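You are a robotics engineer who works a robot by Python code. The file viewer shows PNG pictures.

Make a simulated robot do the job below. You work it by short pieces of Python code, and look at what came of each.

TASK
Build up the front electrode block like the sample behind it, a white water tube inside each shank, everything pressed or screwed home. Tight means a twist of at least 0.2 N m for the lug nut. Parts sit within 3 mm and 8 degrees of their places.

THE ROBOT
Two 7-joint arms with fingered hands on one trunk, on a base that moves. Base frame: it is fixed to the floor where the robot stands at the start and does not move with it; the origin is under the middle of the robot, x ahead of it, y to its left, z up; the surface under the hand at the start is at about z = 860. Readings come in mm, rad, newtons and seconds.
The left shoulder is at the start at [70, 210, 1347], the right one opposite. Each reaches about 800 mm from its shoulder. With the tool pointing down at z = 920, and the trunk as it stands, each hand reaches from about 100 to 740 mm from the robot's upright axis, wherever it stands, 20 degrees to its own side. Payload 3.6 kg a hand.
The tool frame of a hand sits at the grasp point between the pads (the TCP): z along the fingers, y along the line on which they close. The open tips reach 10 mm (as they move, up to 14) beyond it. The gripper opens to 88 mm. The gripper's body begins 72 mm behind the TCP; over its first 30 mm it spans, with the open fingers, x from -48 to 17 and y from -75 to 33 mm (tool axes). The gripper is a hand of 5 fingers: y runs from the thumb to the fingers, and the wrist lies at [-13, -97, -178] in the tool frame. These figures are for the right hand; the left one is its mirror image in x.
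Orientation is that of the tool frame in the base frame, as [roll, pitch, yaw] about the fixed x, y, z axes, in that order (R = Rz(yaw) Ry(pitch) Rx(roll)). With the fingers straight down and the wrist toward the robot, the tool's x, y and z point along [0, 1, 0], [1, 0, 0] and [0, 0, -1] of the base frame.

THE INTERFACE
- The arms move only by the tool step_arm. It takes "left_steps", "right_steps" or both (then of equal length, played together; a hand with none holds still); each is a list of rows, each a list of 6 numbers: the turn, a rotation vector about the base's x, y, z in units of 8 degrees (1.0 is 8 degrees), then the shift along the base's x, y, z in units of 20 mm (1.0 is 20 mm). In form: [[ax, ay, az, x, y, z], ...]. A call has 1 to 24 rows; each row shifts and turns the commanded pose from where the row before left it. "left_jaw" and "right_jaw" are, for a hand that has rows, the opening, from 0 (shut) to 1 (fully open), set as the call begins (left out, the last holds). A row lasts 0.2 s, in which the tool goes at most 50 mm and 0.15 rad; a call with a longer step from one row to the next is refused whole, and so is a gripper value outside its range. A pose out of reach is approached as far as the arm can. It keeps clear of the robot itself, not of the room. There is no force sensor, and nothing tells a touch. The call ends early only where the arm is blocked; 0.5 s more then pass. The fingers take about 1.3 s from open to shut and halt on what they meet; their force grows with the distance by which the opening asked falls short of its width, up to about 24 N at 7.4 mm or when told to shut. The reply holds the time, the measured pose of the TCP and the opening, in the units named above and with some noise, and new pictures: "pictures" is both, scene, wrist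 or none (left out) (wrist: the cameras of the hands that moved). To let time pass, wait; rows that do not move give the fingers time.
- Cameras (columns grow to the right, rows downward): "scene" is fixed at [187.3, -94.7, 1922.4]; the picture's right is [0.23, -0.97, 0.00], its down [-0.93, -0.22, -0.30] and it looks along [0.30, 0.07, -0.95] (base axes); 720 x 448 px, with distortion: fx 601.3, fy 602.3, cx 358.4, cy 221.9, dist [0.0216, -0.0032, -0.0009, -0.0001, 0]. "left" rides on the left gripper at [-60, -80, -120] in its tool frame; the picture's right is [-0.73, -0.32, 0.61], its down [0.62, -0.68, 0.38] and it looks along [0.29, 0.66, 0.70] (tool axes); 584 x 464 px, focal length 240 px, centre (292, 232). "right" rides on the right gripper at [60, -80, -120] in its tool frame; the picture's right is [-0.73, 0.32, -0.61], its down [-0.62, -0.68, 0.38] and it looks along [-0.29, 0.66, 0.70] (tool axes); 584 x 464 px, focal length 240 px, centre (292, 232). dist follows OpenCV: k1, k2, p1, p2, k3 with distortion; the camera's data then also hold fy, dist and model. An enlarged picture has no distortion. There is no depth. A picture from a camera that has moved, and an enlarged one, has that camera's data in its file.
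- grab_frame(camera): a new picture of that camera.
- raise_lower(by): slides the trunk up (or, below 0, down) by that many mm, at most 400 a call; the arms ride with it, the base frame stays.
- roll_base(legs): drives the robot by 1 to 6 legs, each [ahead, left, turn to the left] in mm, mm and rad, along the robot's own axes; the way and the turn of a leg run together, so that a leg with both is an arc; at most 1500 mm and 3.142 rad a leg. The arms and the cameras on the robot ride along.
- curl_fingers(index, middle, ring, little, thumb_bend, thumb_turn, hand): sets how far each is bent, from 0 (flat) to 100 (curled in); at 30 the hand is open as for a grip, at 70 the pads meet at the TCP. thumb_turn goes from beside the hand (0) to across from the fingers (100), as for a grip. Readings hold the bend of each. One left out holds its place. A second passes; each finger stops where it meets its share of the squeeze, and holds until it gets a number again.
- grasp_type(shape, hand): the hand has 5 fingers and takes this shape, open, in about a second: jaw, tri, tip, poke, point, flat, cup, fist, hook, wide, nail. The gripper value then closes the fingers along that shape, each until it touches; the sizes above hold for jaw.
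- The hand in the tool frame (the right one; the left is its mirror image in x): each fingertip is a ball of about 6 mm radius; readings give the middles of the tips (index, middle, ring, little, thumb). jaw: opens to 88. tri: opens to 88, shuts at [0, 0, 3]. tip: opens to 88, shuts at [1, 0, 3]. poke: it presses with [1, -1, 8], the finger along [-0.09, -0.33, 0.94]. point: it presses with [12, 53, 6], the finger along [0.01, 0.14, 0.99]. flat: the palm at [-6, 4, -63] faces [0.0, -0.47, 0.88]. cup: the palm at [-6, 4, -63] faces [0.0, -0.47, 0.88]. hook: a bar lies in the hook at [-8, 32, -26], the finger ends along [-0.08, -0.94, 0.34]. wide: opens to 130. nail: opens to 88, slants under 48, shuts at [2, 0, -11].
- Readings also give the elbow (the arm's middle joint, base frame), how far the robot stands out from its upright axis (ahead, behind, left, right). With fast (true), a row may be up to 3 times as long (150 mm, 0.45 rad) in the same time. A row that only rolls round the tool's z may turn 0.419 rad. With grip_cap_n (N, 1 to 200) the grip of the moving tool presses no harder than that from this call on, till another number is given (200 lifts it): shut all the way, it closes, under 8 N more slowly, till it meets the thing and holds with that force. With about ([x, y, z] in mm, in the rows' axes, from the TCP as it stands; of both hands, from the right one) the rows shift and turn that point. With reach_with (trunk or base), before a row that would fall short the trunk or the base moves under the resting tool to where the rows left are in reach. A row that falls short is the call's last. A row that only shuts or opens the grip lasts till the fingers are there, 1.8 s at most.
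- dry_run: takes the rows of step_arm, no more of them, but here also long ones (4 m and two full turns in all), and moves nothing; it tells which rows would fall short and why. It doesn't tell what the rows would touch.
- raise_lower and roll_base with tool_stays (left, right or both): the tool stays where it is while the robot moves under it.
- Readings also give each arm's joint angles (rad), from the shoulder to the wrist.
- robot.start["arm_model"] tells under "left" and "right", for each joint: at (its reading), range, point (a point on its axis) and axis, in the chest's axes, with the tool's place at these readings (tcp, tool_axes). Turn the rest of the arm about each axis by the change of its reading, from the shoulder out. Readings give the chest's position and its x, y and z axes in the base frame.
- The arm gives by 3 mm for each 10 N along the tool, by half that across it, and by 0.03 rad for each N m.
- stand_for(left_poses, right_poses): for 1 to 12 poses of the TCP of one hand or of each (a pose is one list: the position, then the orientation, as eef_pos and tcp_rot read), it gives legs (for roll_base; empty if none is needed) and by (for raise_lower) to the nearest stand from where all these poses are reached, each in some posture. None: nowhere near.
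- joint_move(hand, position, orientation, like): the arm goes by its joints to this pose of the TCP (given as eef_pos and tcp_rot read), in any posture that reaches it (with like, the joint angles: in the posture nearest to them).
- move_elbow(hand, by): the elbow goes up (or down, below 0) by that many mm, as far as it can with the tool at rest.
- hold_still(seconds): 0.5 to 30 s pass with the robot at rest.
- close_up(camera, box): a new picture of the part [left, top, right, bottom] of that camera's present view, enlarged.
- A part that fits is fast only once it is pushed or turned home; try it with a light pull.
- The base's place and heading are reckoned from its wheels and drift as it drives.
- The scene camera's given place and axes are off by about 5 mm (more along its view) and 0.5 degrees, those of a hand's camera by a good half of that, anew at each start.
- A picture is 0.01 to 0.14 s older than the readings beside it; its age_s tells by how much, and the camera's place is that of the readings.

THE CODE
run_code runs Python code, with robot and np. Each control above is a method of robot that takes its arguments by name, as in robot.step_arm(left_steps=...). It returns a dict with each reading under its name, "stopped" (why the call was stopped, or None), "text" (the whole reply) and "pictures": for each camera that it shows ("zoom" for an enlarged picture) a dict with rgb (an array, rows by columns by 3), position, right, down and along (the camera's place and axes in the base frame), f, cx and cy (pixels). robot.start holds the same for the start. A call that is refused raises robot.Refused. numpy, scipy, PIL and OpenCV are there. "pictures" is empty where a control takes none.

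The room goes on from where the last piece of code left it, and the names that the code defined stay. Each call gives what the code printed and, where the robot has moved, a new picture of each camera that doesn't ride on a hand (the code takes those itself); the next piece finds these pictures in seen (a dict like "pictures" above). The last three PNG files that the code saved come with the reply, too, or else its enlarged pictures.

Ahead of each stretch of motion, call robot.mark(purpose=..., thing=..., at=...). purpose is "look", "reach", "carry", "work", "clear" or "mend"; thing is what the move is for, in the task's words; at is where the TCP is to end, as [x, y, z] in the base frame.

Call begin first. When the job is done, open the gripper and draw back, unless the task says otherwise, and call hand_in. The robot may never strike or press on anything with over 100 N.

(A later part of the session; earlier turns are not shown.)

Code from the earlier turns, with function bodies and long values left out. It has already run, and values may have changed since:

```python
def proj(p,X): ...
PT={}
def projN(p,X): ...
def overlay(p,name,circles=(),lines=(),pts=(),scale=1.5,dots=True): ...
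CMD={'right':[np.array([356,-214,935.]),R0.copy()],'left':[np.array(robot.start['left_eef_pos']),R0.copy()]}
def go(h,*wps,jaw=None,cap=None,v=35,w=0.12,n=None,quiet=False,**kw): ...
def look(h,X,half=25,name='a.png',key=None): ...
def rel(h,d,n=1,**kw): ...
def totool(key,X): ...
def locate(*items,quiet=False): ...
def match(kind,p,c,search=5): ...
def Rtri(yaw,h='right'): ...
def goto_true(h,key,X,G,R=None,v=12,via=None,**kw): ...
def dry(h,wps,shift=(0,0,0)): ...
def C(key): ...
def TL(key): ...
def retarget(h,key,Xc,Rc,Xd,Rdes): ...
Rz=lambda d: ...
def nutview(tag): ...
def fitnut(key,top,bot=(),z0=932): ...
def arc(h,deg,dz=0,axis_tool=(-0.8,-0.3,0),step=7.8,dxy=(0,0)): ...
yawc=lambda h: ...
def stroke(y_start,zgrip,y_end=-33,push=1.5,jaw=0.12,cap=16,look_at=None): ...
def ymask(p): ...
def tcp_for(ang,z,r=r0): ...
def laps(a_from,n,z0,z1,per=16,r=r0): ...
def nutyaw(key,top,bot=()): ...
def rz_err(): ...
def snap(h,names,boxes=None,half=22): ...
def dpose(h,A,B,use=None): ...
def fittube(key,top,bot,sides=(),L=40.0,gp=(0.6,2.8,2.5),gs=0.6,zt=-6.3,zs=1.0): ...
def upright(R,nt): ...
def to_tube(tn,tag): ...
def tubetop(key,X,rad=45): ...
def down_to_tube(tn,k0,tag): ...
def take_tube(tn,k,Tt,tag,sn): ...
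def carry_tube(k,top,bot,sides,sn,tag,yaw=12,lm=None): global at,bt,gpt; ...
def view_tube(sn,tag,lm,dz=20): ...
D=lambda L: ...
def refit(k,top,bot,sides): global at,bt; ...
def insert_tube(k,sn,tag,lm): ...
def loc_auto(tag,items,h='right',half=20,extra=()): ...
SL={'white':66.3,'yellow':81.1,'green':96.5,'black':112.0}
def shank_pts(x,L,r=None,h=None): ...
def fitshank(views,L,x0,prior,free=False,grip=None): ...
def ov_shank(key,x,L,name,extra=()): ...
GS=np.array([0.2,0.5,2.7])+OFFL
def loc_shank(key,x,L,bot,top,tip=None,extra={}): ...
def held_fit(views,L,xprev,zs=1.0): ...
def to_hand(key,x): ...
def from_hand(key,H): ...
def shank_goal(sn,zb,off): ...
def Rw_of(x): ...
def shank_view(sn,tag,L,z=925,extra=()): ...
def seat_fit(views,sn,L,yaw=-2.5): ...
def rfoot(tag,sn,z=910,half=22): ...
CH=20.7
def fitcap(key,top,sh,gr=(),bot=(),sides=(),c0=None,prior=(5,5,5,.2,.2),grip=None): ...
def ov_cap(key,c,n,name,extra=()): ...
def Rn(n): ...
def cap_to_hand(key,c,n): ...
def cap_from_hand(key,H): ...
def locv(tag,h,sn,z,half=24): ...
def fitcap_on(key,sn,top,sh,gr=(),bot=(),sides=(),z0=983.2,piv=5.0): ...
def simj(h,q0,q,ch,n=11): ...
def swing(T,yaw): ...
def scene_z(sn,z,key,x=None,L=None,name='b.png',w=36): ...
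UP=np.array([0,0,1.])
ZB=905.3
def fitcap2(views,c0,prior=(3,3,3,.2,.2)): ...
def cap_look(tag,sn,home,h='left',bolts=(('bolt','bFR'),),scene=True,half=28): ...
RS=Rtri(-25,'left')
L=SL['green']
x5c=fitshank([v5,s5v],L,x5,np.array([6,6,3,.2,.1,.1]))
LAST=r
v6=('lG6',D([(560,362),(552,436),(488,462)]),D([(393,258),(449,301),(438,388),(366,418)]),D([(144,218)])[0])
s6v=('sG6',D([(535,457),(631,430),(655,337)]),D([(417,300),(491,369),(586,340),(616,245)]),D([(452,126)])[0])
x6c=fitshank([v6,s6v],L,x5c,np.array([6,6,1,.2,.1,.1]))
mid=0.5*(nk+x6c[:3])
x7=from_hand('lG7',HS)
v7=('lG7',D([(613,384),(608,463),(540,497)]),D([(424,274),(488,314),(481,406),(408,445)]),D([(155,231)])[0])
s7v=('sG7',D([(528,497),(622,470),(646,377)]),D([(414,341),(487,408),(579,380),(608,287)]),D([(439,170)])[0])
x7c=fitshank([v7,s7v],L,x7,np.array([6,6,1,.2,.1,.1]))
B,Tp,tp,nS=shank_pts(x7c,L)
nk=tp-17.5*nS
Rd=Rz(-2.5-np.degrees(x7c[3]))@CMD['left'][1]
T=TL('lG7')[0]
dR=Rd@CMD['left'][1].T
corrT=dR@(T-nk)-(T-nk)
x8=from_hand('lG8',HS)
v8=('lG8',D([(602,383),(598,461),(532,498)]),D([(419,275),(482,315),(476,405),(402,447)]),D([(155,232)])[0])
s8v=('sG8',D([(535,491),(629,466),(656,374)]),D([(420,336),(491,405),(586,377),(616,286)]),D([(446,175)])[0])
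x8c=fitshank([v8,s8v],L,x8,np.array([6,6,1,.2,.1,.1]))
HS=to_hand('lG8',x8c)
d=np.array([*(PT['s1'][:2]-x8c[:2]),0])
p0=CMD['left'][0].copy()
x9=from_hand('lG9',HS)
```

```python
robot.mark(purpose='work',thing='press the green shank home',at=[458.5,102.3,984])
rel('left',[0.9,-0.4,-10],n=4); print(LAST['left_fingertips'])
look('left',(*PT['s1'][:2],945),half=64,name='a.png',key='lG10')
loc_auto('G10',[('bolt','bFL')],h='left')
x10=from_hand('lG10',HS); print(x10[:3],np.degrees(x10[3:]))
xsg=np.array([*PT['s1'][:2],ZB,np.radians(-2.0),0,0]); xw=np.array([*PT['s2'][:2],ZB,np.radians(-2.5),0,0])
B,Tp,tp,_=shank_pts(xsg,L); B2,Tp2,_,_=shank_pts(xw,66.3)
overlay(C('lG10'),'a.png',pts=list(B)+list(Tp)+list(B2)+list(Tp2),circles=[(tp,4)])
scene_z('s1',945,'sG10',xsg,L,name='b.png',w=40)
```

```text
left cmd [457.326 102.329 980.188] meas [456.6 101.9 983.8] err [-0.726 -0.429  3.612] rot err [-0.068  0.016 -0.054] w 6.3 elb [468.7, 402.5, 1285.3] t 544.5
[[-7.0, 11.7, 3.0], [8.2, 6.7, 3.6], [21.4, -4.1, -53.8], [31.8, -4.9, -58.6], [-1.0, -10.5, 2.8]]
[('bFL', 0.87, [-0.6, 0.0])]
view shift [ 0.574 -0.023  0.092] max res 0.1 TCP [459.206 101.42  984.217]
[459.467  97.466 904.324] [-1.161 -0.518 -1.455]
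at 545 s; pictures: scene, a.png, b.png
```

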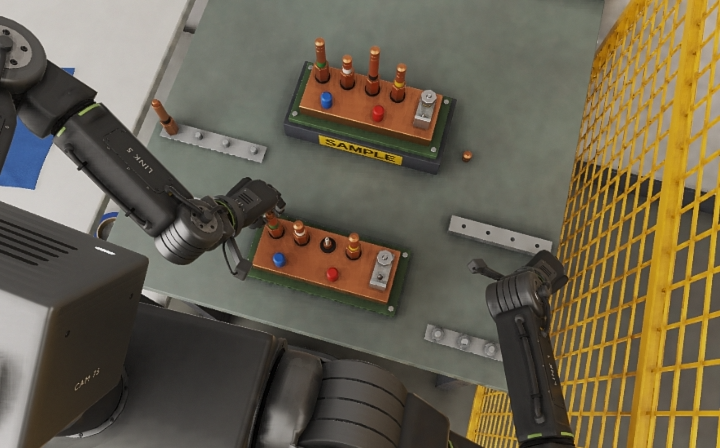

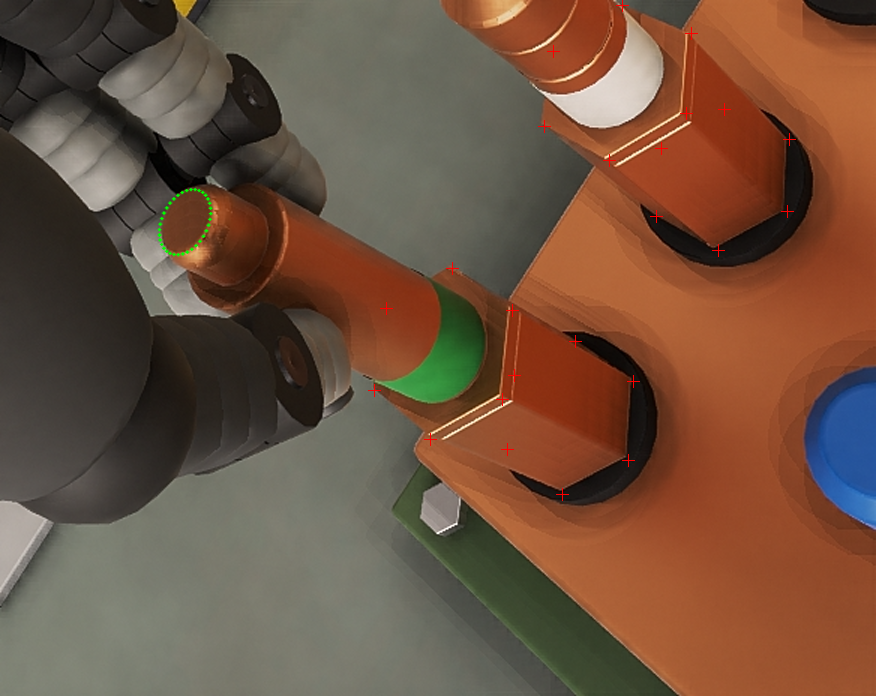

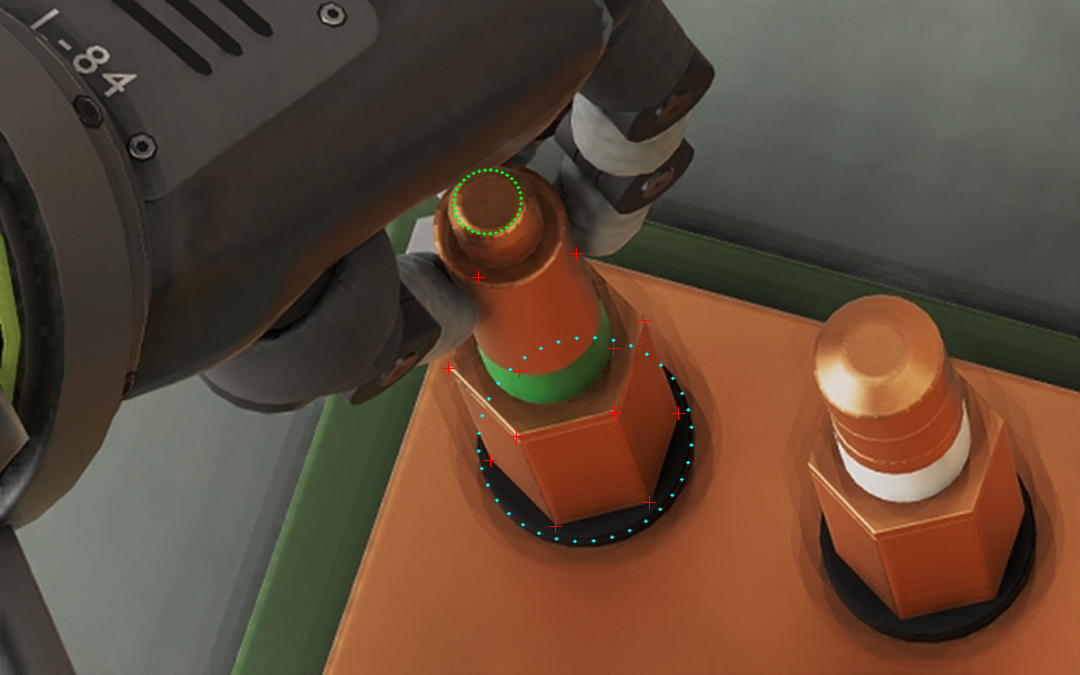

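```python
robot.mark(purpose='clear',thing='green shank',at=[458,102,1020])
p0=CMD['left'][0].copy(); Ra=CMD['left'][1].copy()
LK=SL['black']; xk0=np.array([PT['tk'][0]+1,PT['tk'][1]+0.7,863.5,np.radians(-2.5),0,0])
t=np.array([xk0[0],xk0[1],863.5+LK-17.5+36])-RS@GS-np.array([0,0,1.])
wp=[(p0+[0,0,38],Ra),(np.array([520,200,1024.]),RS),(t+[-6,-12,10],RS),(t,RS)]
print(t,dry('left',wp+[(t-[0,0,36],RS)]))
go('left',p0+[0,0,3],n=1,jaw=0.34,cap=14,quiet=True)
robot.mark(purpose='reach',thing='black shank',at=[617,353.4,960])
go('left',*wp,v=35); print(LAST['left_fingertips'])
look('left',(xk0[0],xk0[1],920),half=72,name='a.png',key='lK1'); ov_shank('lK1',xk0,LK,'a.png')
scene_z('s1',950,'sG11',xsg,96.5,name='b.png',w=40)
```

```text
[617.793 353.438 994.657] ['every row is in reach']
left cmd [617.793 353.438 994.657] meas [619.1 353.6 996.7] err [1.307 0.162 2.043] rot err [0.06  0.124 0.116] w 28.5 elb [352.9, 572.9, 1337.0] t 549.0
[[-8.3, 20.8, 3.8], [7.9, 20.8, 3.2], [20.9, -6.2, -46.7], [30.4, -6.7, -52.0], [0.1, -21.8, 2.9]]
at 549 s; pictures: scene, a.png, b.png
```

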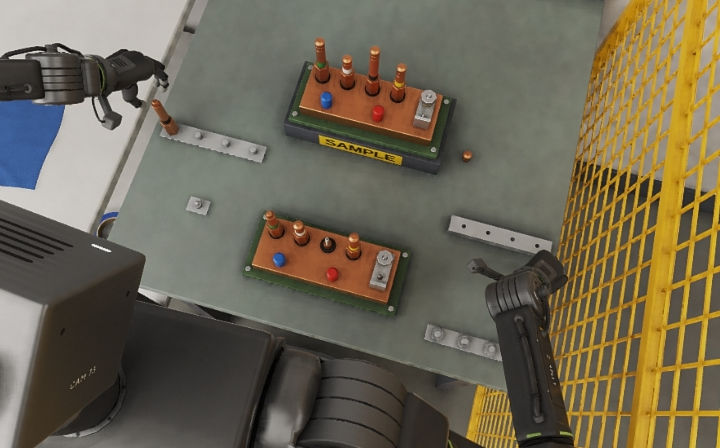

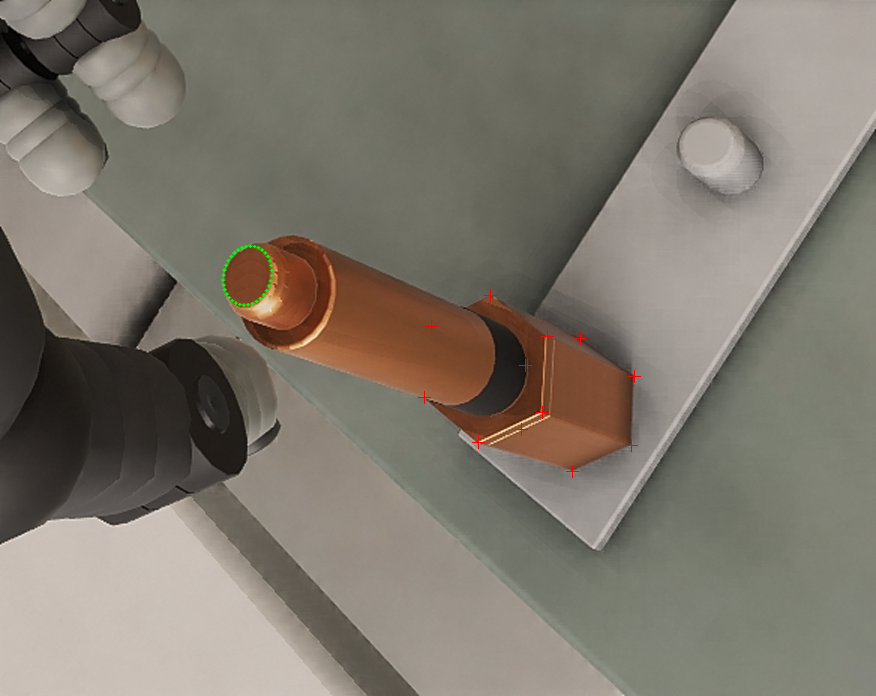

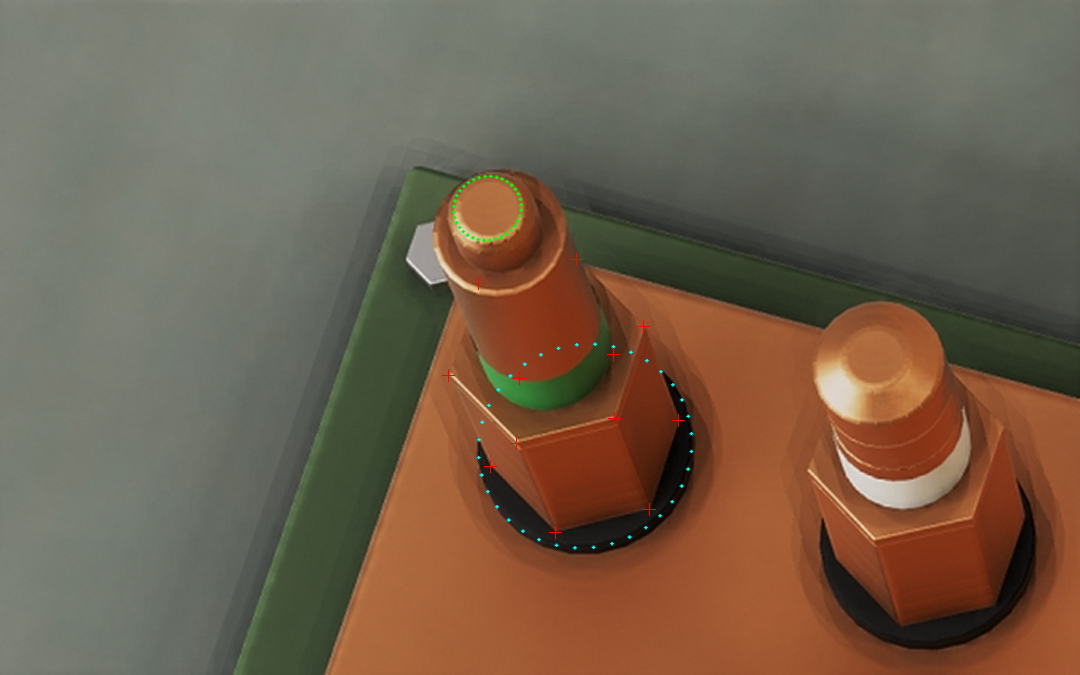

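```python
robot.mark(purpose='reach',thing='copper cap for the green shank',at=[480,-348,875])
r=robot.move_elbow(hand='right',by=-110); LAST=r
print(r['stopped'],r['right_elbow'],r['right_joint angles'],r['stands out'],r['right_eef_pos'])
c4g=PT['cap4'].copy()
look('right',c4g-[0,0,9],half=30,name='a.png',key='rD1'); ov_cap('rD1',c4g,UP,'a.png')
```

```text
None [114.5, -191.0, 1057.3] [-0.297, 0.264, 0.44, 1.902, 0.12, -1.086, 0.321] [563.0, 267.0, 540.0, 505.0] [478.7, -346.1, 901.2]
at 550 s; pictures: scene, a.png
```

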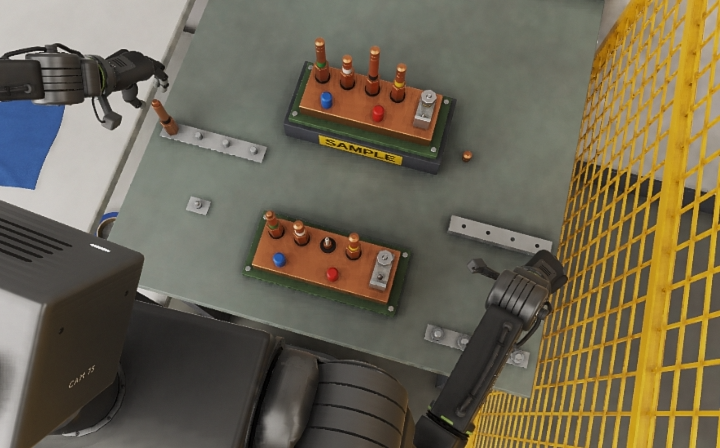

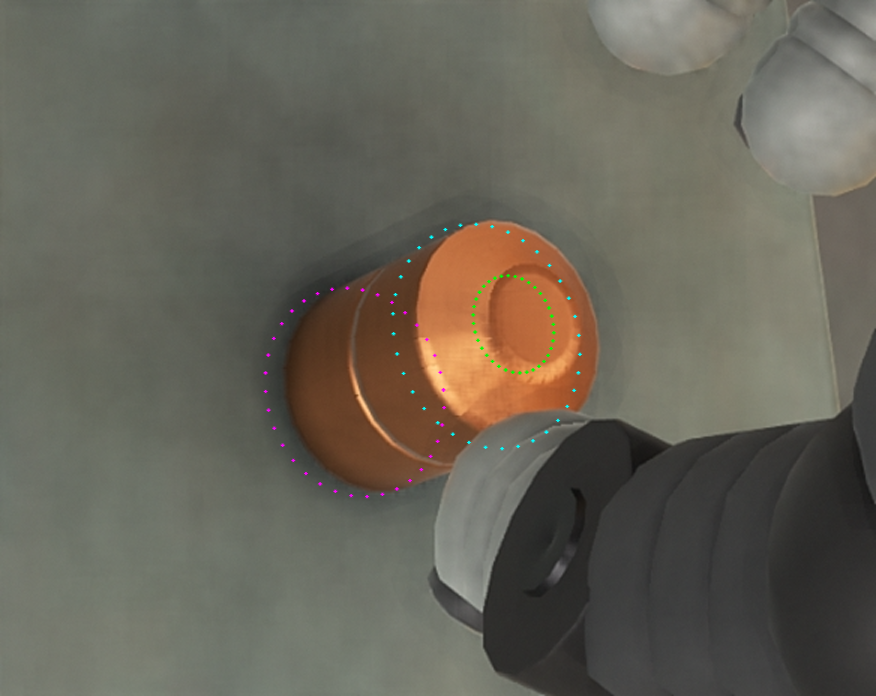

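```python
locate(('rD1',{'cap4':D([(534,319)])[0]}))
GC=np.array([-0.5,1.2,2.8])
goto_true('right','rD1',c4g-[0,0,9],GC,v=12); print(LAST['stands out'])
look('right',c4g-[0,0,9],half=26,name='a.png',key='rD2'); ov_cap('rD2',c4g,UP,'a.png'); print(totool('rD2',c4g-[0,0,9]),LAST['right_fingertips'])
```

```text
view shift [-0.138  1.098 -0.878] max res 0.2 TCP [ 478.773 -345.382  899.899]
right cmd [ 480.852 -347.799  871.856] meas [ 479.  -347.5  875.5] err [-1.852  0.299  3.644] rot err [-0.257  0.137  0.269] w 28.1 elb [120.2, -188.6, 1059.1] t 552.1
[563.0, 267.0, 540.0, 507.0]
[ 1.232 -0.384  2.974] [[7.9, 18.5, 3.1], [-5.9, 19.2, 3.5], [-19.9, -5.9, -47.6], [-30.0, -6.7, -52.0], [0.8, -19.7, 1.8]]
at 552 s; pictures: scene, a.png
```

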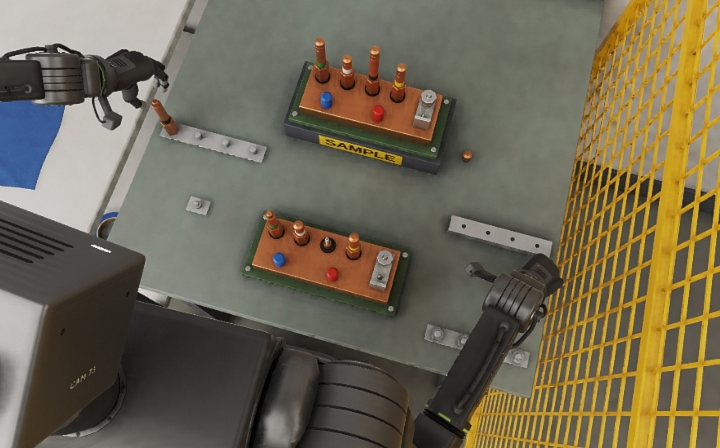

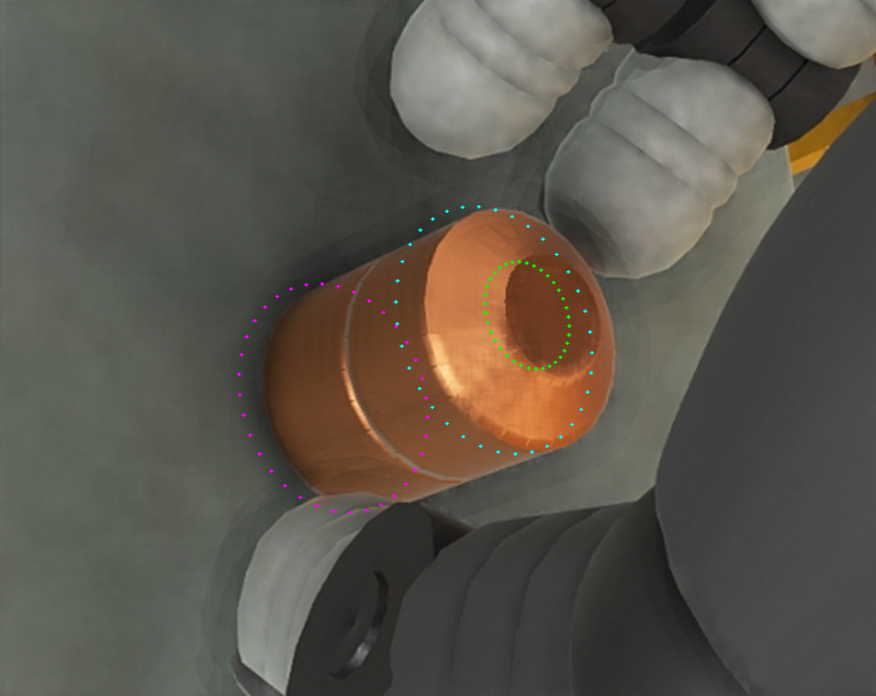

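```python
locate(('rD2',{'cap4':D([(552,314)])[0]})); print(totool('rD2',c4g-[0,0,9]))
goto_true('right','rD2',c4g-[0,0,9],np.array([-0.2,0.8,2.6]),n=1,jaw=0.08,cap=10); print(LAST['right_fingertips'])
look('right',c4g-[0,0,9],half=26,name='a.png',key='rD3'); ov_cap('rD3',c4g,UP,'a.png')
ZTG=ZB+96.5
R=Rtri(22)
tgt=np.array([*PT['s1'][:2],ZTG+8+CH-9])-R@np.array([-0.5,1.8,2.0])-np.array([1.0,-0.5,2.0])
p0=CMD['right'][0].copy()
wpR=[(p0+[2,5,50],CMD['right'][1]),(np.array([510,-280,950.]),Rtri(-28)),(np.array([555,-130,985.]),Rtri(-5)),(np.array([540,10,1020.]),Rtri(18)),(tgt+[14,-10,4],R),(tgt,R)]
print(tgt,dry('right',wpR+[(tgt-[0,0,22],R)]))
```

```text
view shift [ 0.172  1.13  -0.996] max res 0.2 TCP [ 479.653 -347.443  873.918]
[0.162 0.149 2.04 ]
right cmd [ 480.522 -347.11   872.381] meas [ 478.8 -347.5  875.6] err [-1.722 -0.39   3.219] rot err [-0.257  0.137  0.269] w 12.0 elb [120.2, -188.6, 1059.1] t 553.5
[[7.9, 10.4, 2.7], [-8.5, 10.9, 3.2], [-21.6, -5.2, -50.2], [-29.6, -7.3, -55.1], [-0.5, -9.4, 0.5]]
[ 454.24    98.644 1021.424] ['every row is in reach']
at 554 s; pictures: scene, a.png
```

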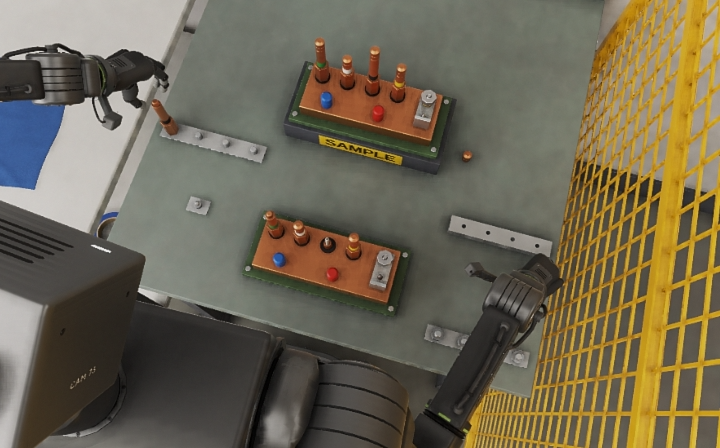

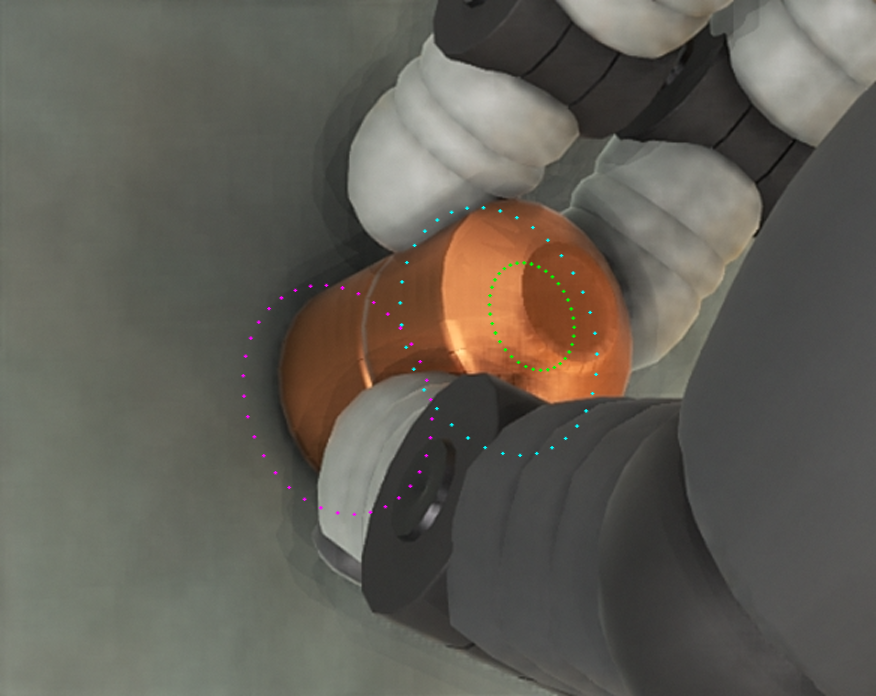

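```python
robot.mark(purpose='carry',thing='copper cap onto the green shank',at=[457,98,1004])
go('right',p0+[0,0,10],n=2,quiet=True)
go('right',*wpR,v=34); print(LAST['right_fingertips'],LAST['right_joint angles'],LAST['stands out'])
look('right',(*PT['s1'][:2],ZTG+12),half=28,name='a.png',key='rD4')
look('right',(*PT['s1'][:2],955),half=60,name='b.png',key='rD4s')
loc_auto('D4',[('bolt','bFL'),('bolt','bBL')],h='right')
overlay(C('rD4'),'a.png',circles=[((*PT['s1'][:2],ZTG-10),8.0),((*PT['s1'][:2],ZTG),4)])
ov_shank('rD4s',xsg,96.5,'b.png')
scene_z('s1',1000,'sD4',xsg,96.5,name='c.png',w=30)
```

```text
right cmd [ 454.24    98.644 1021.424] meas [ 456.5   98.3 1022.4] err [ 2.26  -0.344  0.976] rot err [-0.105 -0.203  0.168] w 11.0 elb [464.7, -199.5, 1304.7] t 558.5
[[6.7, 8.3, 2.4], [-7.1, 11.6, 2.8], [-20.5, -3.9, -55.1], [-31.0, -4.6, -58.2], [-0.3, -9.6, 1.9]] [1.478, 0.401, -2.107, 2.361, 0.401, -1.419, 1.831] [563.0, 267.0, 541.0, 379.0]
[('bFL', 0.91, [-0.9, 1.7]), ('bBL', 0.95, [-0.7, 1.3])]
view shift [ 0.908 -1.504 -0.298] max res 0.7 TCP [ 457.706   97.439 1022.281]
at 559 s; pictures: scene, a.png, b.png, c.png
```

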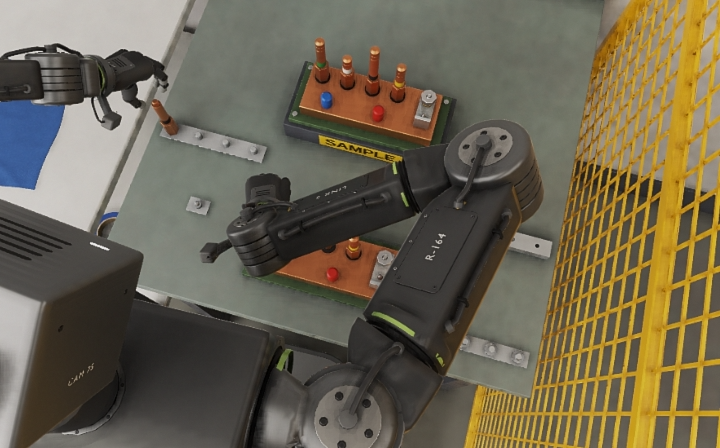

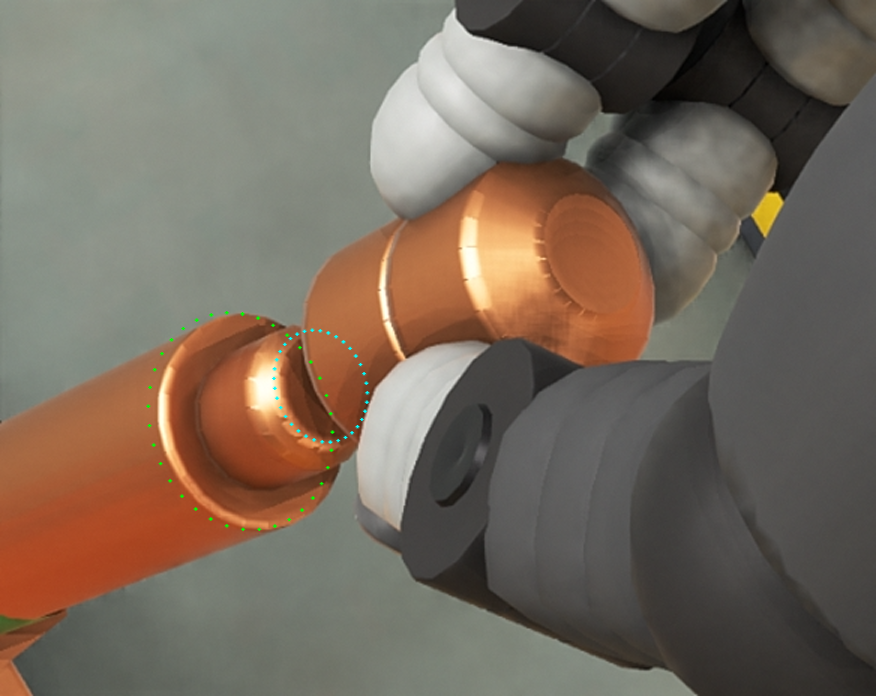

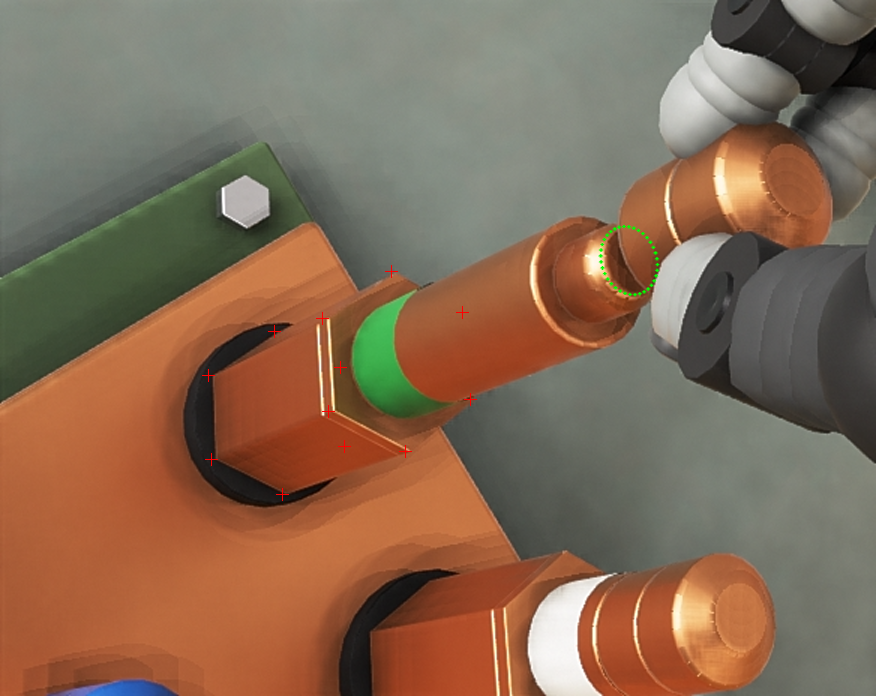

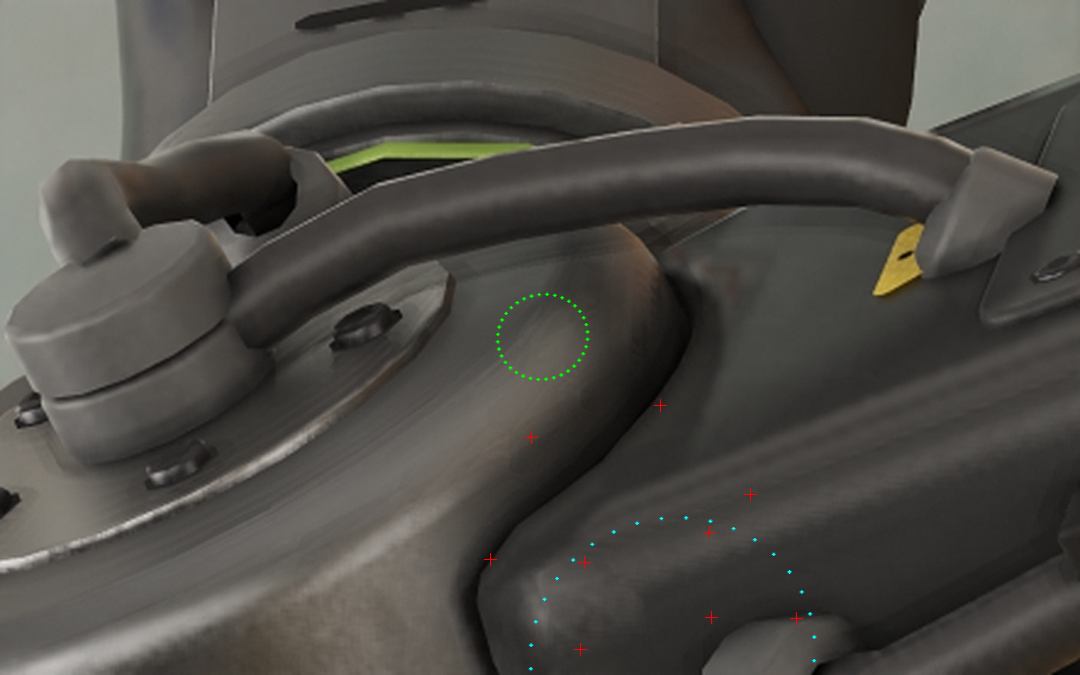

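```python
def loc_both(keyS,x,L,bot,top,boltkeys):
    items=[]
    for k,nm in boltkeys:
        X,s=match('bolt',C(k),PT[nm],search=4)
        if s>0.55: items.append((k,{nm:proj(C(k),X)}))
    B,Tp,tp,_=shank_pts(x,L); p=C(keyS); pairs={}
    for P,Ls in ((B,bot),(Tp,top)):
        U=projN(p,P)
        for uv in Ls: pairs[tuple(P[np.argmin(((U-uv)**2).sum(1))])]=uv
    items.append((keyS,pairs)); locate(*items)
loc_both('rD4s',xsg,96.5,D([(213,377),(216,460),(285,492)]),D([(393,275),(328,319),(333,409),(409,451)]),[('rD4_bFL','bFL'),('rD4_bBL','bBL')])
T,Rr=TL('rD4'); t=np.array(LAST['right_fingertips']); g=np.array([0.25*(t[0,0]+t[1,0])+0.5*t[4,0],0.25*(t[0,1]+t[1,1])+0.5*t[4,1]+0.9,2.5]); print(g)
aD4=(D([(592,254)])[0],D([(480,195),(469,240),(476,290),(500,335),(530,160),(590,175),(635,230),(654,300),(640,355)]),D([(400,228),(385,270),(387,315),(402,355)]),D([(325,265),(304,315),(310,370),(340,425)]),D([(360,243),(440,203)]))
cd,nd=fitcap('rD4',*aD4,c0=T+Rr@GC+[0,0,9],grip=(T+Rr@g,0.6))
ov_cap('rD4',cd,nd,'b.png',extra=[((*PT['s1'][:2],ZTG-10),8.0),(cd-12*nd,8.05,nd)])
HC=cap_to_hand('rD4',cd,nd)
t,Rd=retarget('right','rD4',cd-CH*nd,Rn(nd),[*PT['s1'][:2],ZTG+2],np.eye(3)); print(t-CMD['right'][0])
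go('right',(t,Rd),n=2); print(LAST['right_fingertips'])
look('right',(*PT['s1'][:2],ZTG+4),half=28,name='a.png',key='rD5')
loc_auto('D5',[('bolt','bFL'),('bolt','bBL')],h='right')
c4,n4=cap_from_hand('rD5',HC); print(c4-CH*n4,np.degrees(n4[:2]))
ov_cap('rD5',c4,n4,'a.png',extra=[((*PT['s1'][:2],ZTG-10),8.0),(c4-12*n4,8.05,n4)])
```

```text
view shift [ 0.893 -1.326 -1.003] max res 1.8 TCP [ 457.692   97.615 1021.575]
[-0.25   1.075  2.5  ]
cap top [ 460.855   98.135 1027.765] lean [3.643 0.759] bottom [ 459.539   97.861 1007.108] tool [-0.961  3.33  -6.048] res 2.6
[-3.276  0.252 -3.46 ]
right cmd [ 450.964   98.895 1017.964] meas [ 452.6  101.4 1021.1] err [1.636 2.505 3.136] rot err [0.116 0.075 0.099] w 11.9 elb [479.2, -155.5, 1344.6] t 559.6
[[7.2, 8.9, 1.8], [-7.1, 11.6, 2.8], [-20.5, -3.9, -55.1], [-31.0, -4.6, -58.2], [-0.3, -9.6, 1.9]]
[('bFL', 0.91, [-1.6, 0.7]), ('bBL', 0.95, [-1.6, 0.3])]
view shift [ 1.543 -0.549  0.108] max res 0.8 TCP [ 453.727   99.813 1019.518]
[ 456.388  100.291 1005.185] [ 0.405 -0.146]
at 560 s; pictures: scene, b.png, a.png
```

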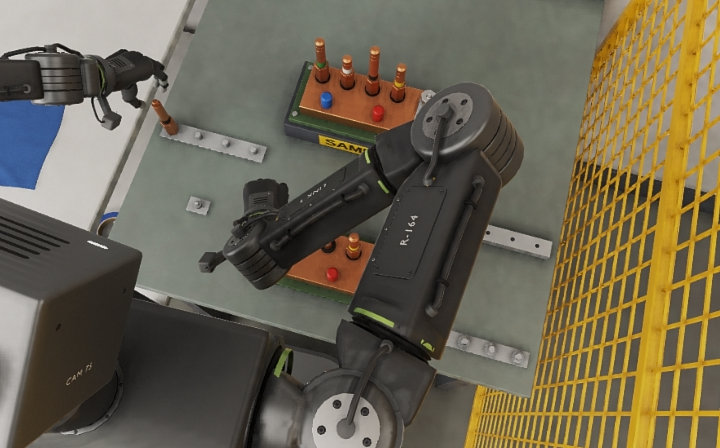

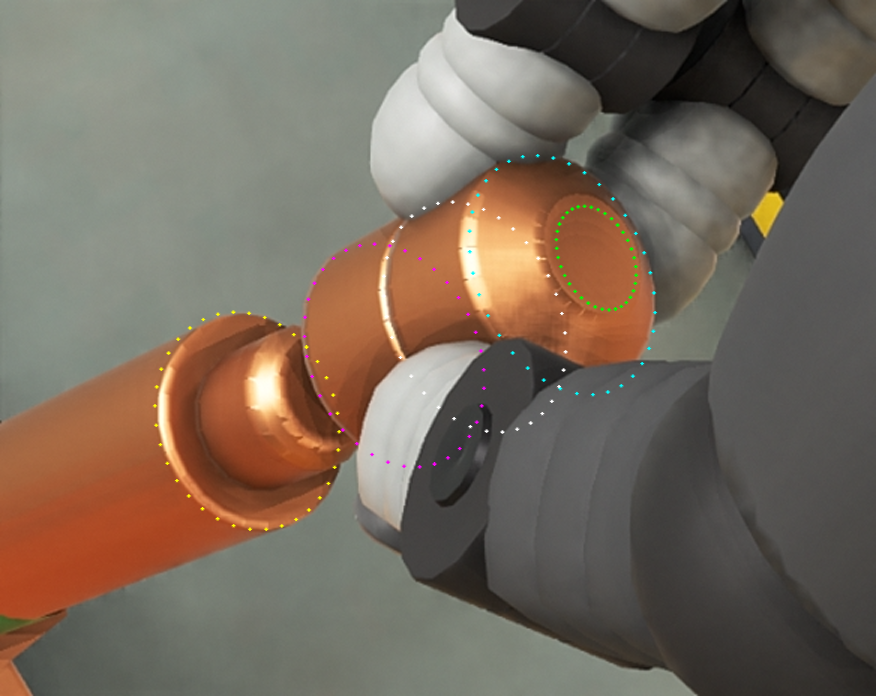

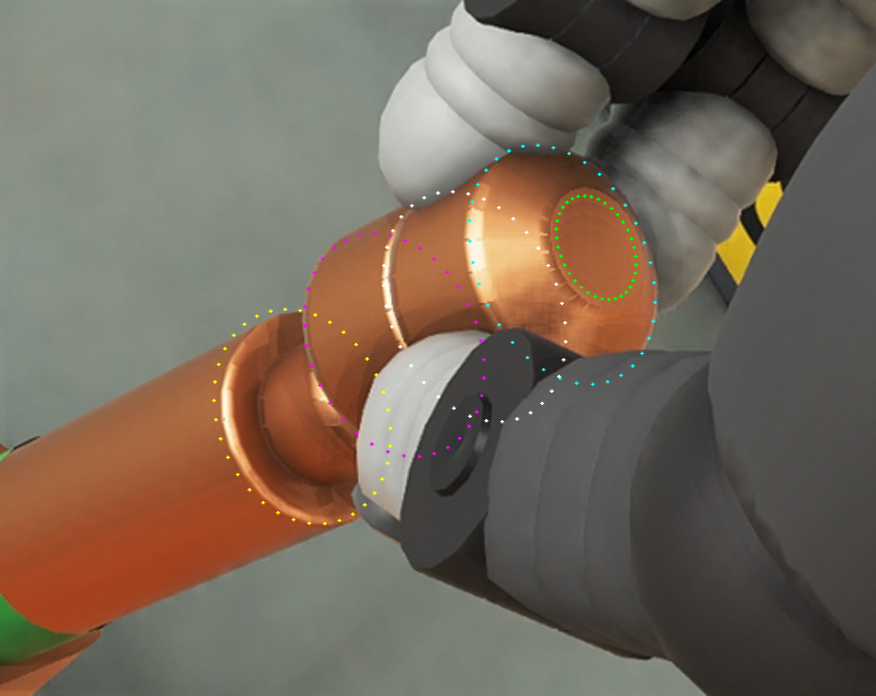

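```python
print(LAST['right_joint angles'])
rel('right',[0.7,-1.9,-1.5],n=2); print(LAST['right_fingertips'])
look('right',(*PT['s1'][:2],ZTG+4),half=28,name='a.png',key='rD6')
loc_auto('D6',[('bolt','bFL'),('bolt','bBL')],h='right')
c4,n4=cap_from_hand('rD6',HC); print(c4-CH*n4,np.degrees(n4[:2]))
ov_cap('rD6',c4,n4,'a.png',extra=[((*PT['s1'][:2],ZTG-10+0.7),8.0),(c4-12*n4,8.05,n4)])
```

```text
[1.613, 0.258, -2.286, 2.372, 0.346, -1.412, 2.072]
right cmd [ 451.664   96.995 1016.464] meas [ 451.8   99.  1020.1] err [0.136 2.005 3.636] rot err [-0.022  0.266  0.145] w 12.0 elb [474.7, -160.0, 1342.9] t 560.3
[[7.2, 8.9, 1.8], [-7.1, 11.6, 2.8], [-20.5, -3.9, -55.1], [-31.0, -4.6, -58.2], [-0.3, -9.6, 1.9]]
[('bFL', 0.92, [0.0, 1.2]), ('bBL', 0.94, [0.0, 0.6])]
view shift [ 0.029 -0.962 -0.085] max res 1.2 TCP [ 453.273   97.188 1019.063]
[ 455.936   97.647 1004.729] [ 0.402 -0.092]
at 560 s; pictures: scene, a.png
```

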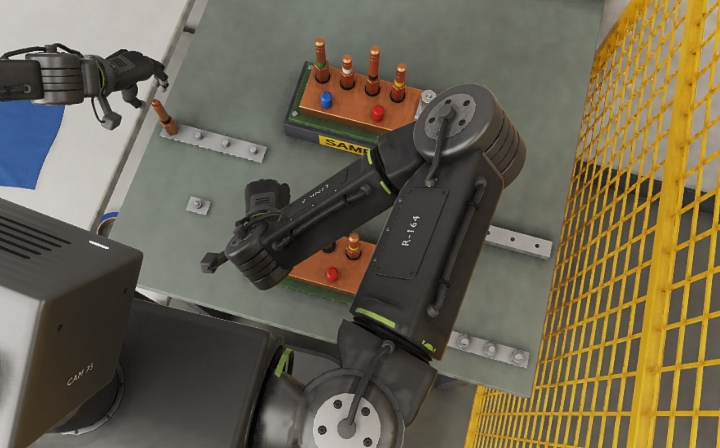

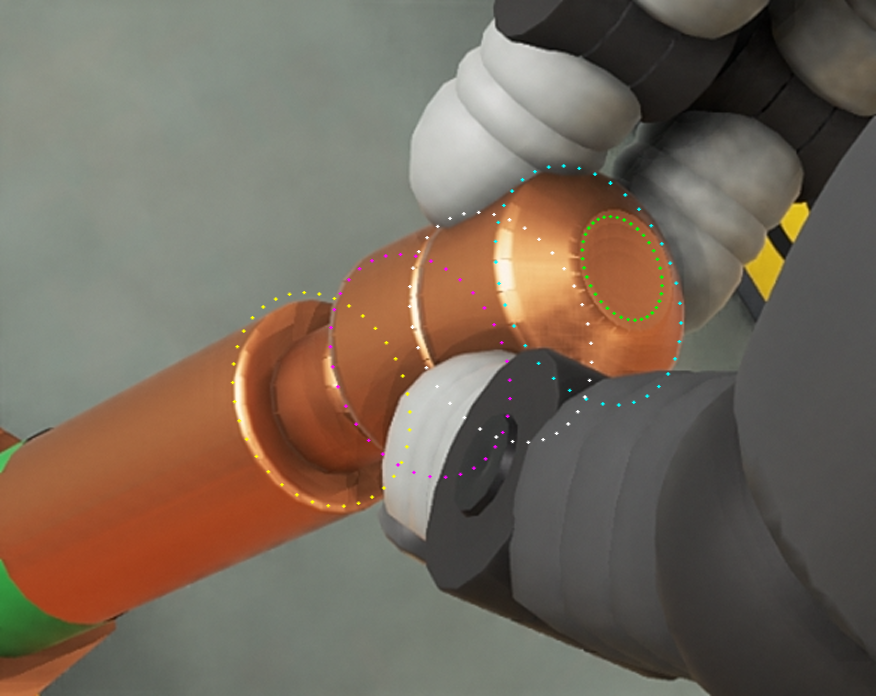

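```python
robot.mark(purpose='work',thing='press the copper cap home on the green shank',at=[454.5,98,1005])
p0=CMD['right'][0].copy()
go('right',p0+[1.1,0.6,-1],p0+[1.1,0.6,-8.5],v=2.2,n=4); print(LAST['right_fingertips'])
homeG=np.array([*PT['s1'][:2],ZTG-10+CH+0.5])
look('right',(*PT['s1'][:2],ZTG),half=28,name='a.png',key='rD7')
loc_auto('D7',[('bolt','bFL'),('bolt','bBL')],h='right')
c4,n4=cap_from_hand('rD7',HC); print(c4-CH*n4,np.degrees(n4[:2]))
ov_cap('rD7',c4,n4,'a.png',extra=[((*PT['s1'][:2],ZTG-10+0.7),8.0),(c4-12*n4,8.05,n4)])
```

```text
right cmd [ 452.764   97.595 1007.964] meas [ 451.5   98.8 1014.2] err [-1.264  1.205  6.236] rot err [ 0.031 -0.021  0.159] w 12.6 elb [478.0, -157.1, 1333.8] t 561.3
[[7.2, 8.9, 1.8], [-6.8, 12.5, 1.8], [-20.5, -3.9, -55.1], [-31.0, -4.6, -58.2], [-1.1, -10.0, 0.7]]
[('bFL', 0.91, [-0.5, 0.3]), ('bBL', 0.94, [-0.6, -0.1])]
view shift [ 0.471 -0.163  0.155] max res 0.9 TCP [ 452.993   98.096 1012.652]
[455.713  98.552 998.329] [ 0.17  -0.065]
at 561 s; pictures: scene, a.png
```

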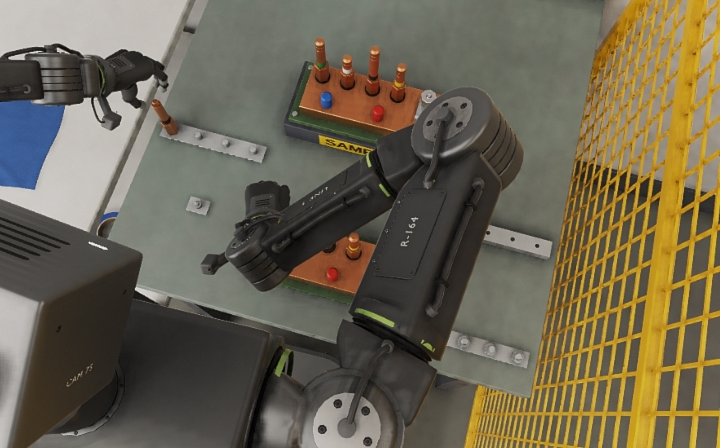

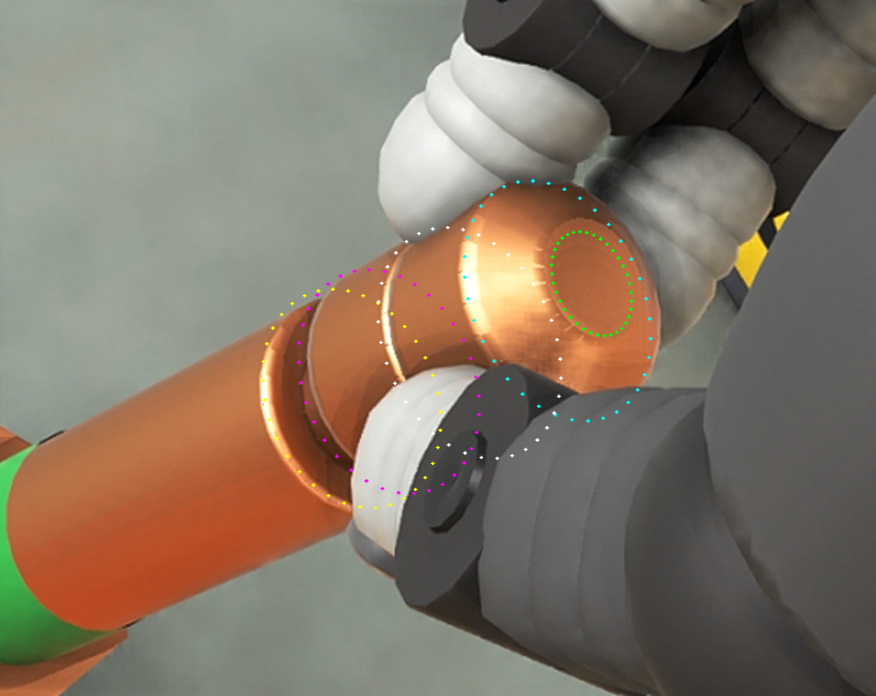

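```python
p0=CMD['right'][0].copy()
go('right',p0+[0.8,-0.2,0],n=1,jaw=0.04,cap=18,quiet=True); print(LAST['right_fingertips'])
go('right',p0+[1.0,-0.2,-9],n=4); print(LAST['right_fingertips'])
look('right',(*PT['s1'][:2],ZTG-2),half=28,name='a.png',key='rD8')
loc_auto('D8',[('bolt','bFL'),('bolt','bBL')],h='right')
c4,n4=cap_from_hand('rD8',HC); print(c4-CH*n4,np.degrees(n4[:2]))
ov_cap('rD8',homeG,UP,'a.png')
```

```text
[[6.7, 9.2, 2.7], [-7.9, 11.6, 3.3], [-20.5, -3.9, -55.1], [-31.0, -4.6, -58.2], [-1.0, -9.1, 1.9]]
right cmd [453.764  97.395 998.964] meas [ 453.7   98.2 1006.7] err [-0.064  0.805  7.736] rot err [ 0.17  -0.212  0.114] w 10.8 elb [480.1, -157.7, 1330.5] t 563.3
[[6.7, 9.2, 2.7], [-8.0, 11.2, 2.8], [-20.5, -3.9, -55.1], [-31.0, -4.6, -58.2], [-2.4, -6.4, 1.5]]
[('bFL', 0.91, [-1.1, 0.7]), ('bBL', 0.94, [-1.1, 0.1])]
view shift [ 1.078 -0.481  0.026] max res 1.3 TCP [ 454.27    98.245 1006.076]
[457.017  98.723 991.758] [ 0.065 -0.165]
at 563 s; pictures: scene, a.png
```

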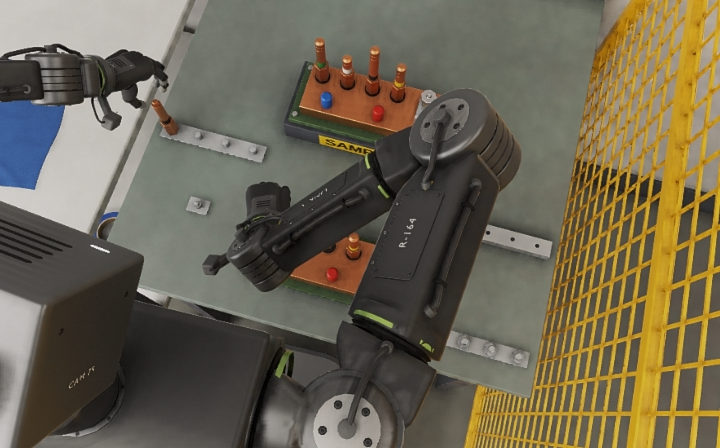

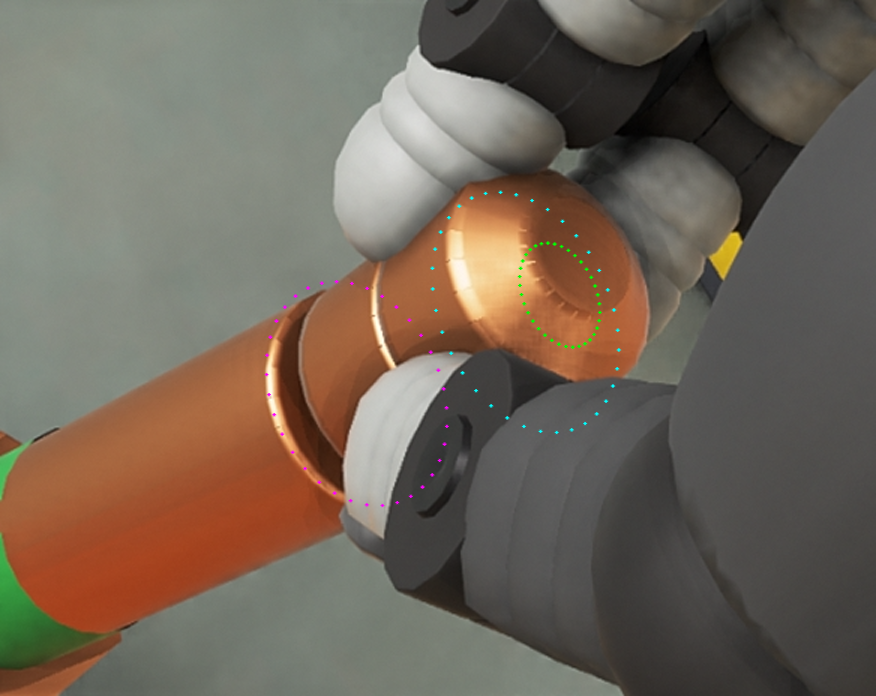

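```python
c8,n8=fitcap_on('rD8','s1',D([(574,262)])[0],D([(465,200),(455,250),(465,300),(500,345),(530,170),(585,190),(630,245),(649,310),(640,355)]),D([(378,265),(376,310),(393,365)]),D([(320,297),(300,345),(308,410),(340,455)]),D([(350,277),(430,220)]),z0=homeG[2]+3)
R=Rtri(24); p0=CMD['right'][0].copy()
off=np.array([0.6,0.6,2.6])
top=np.array([0.5*(c8[0]+homeG[0]),0.5*(c8[1]+homeG[1]),c8[2]])
t=top+[0,0,6+2.5]-R@np.array([7.8,18.9,3.1])-off; print(t-p0)
go('right',p0+[0,0,4.5],n=1,jaw=0.3,cap=24,quiet=True)
go('right',(np.array([p0[0],p0[1],t[2]+1]),CMD['right'][1]),(t,R),v=14)
print(LAST['right_fingertips'])
BL=(('bolt','bFL'),('bolt','bBL'))
cap_look('D9','s1',homeG+[0,0,3],h='right',bolts=BL,scene=False)
T,Rr=TL('rD9'); ti=T+Rr@np.array(LAST['right_fingertips'][0])
overlay(C('rD9'),'a.png',circles=[(c8,3.5,n8),(c8-3.1*n8,8.15,n8),(ti,6,C('rD9')['along']),((*PT['s1'][:2],ZTG-10+0.5),8.0)])
```

```text
cap top [ 457.53    99.537 1016.221] lean [1.023 5.498] bottom [457.161  97.551 995.62 ] res 3.3
[-11.232 -13.816  25.999]
right cmd [ 442.532   83.58  1024.963] meas [ 442.    83.8 1027. ] err [-0.532  0.22   2.037] rot err [-0.046 -0.184  0.116] w 27.6 elb [473.8, -181.9, 1358.9] t 566.1
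[[7.4, 19.1, 2.6], [-6.3, 20.3, 3.0], [-21.0, -5.9, -45.8], [-31.3, -7.3, -52.5], [-0.1, -19.6, 1.7]]
[('bFL', 0.92, [-2.0, 0.3]), ('bBL', 0.93, [-2.1, 0.0])]
view shift [ 1.885 -0.219  0.325] max res 0.6 TCP [ 443.87    82.289 1026.453]
index [ 458.366   96.81  1024.138] home top [ 457.18    98.304 1016.   ]
at 566 s; pictures: scene, a.png
```

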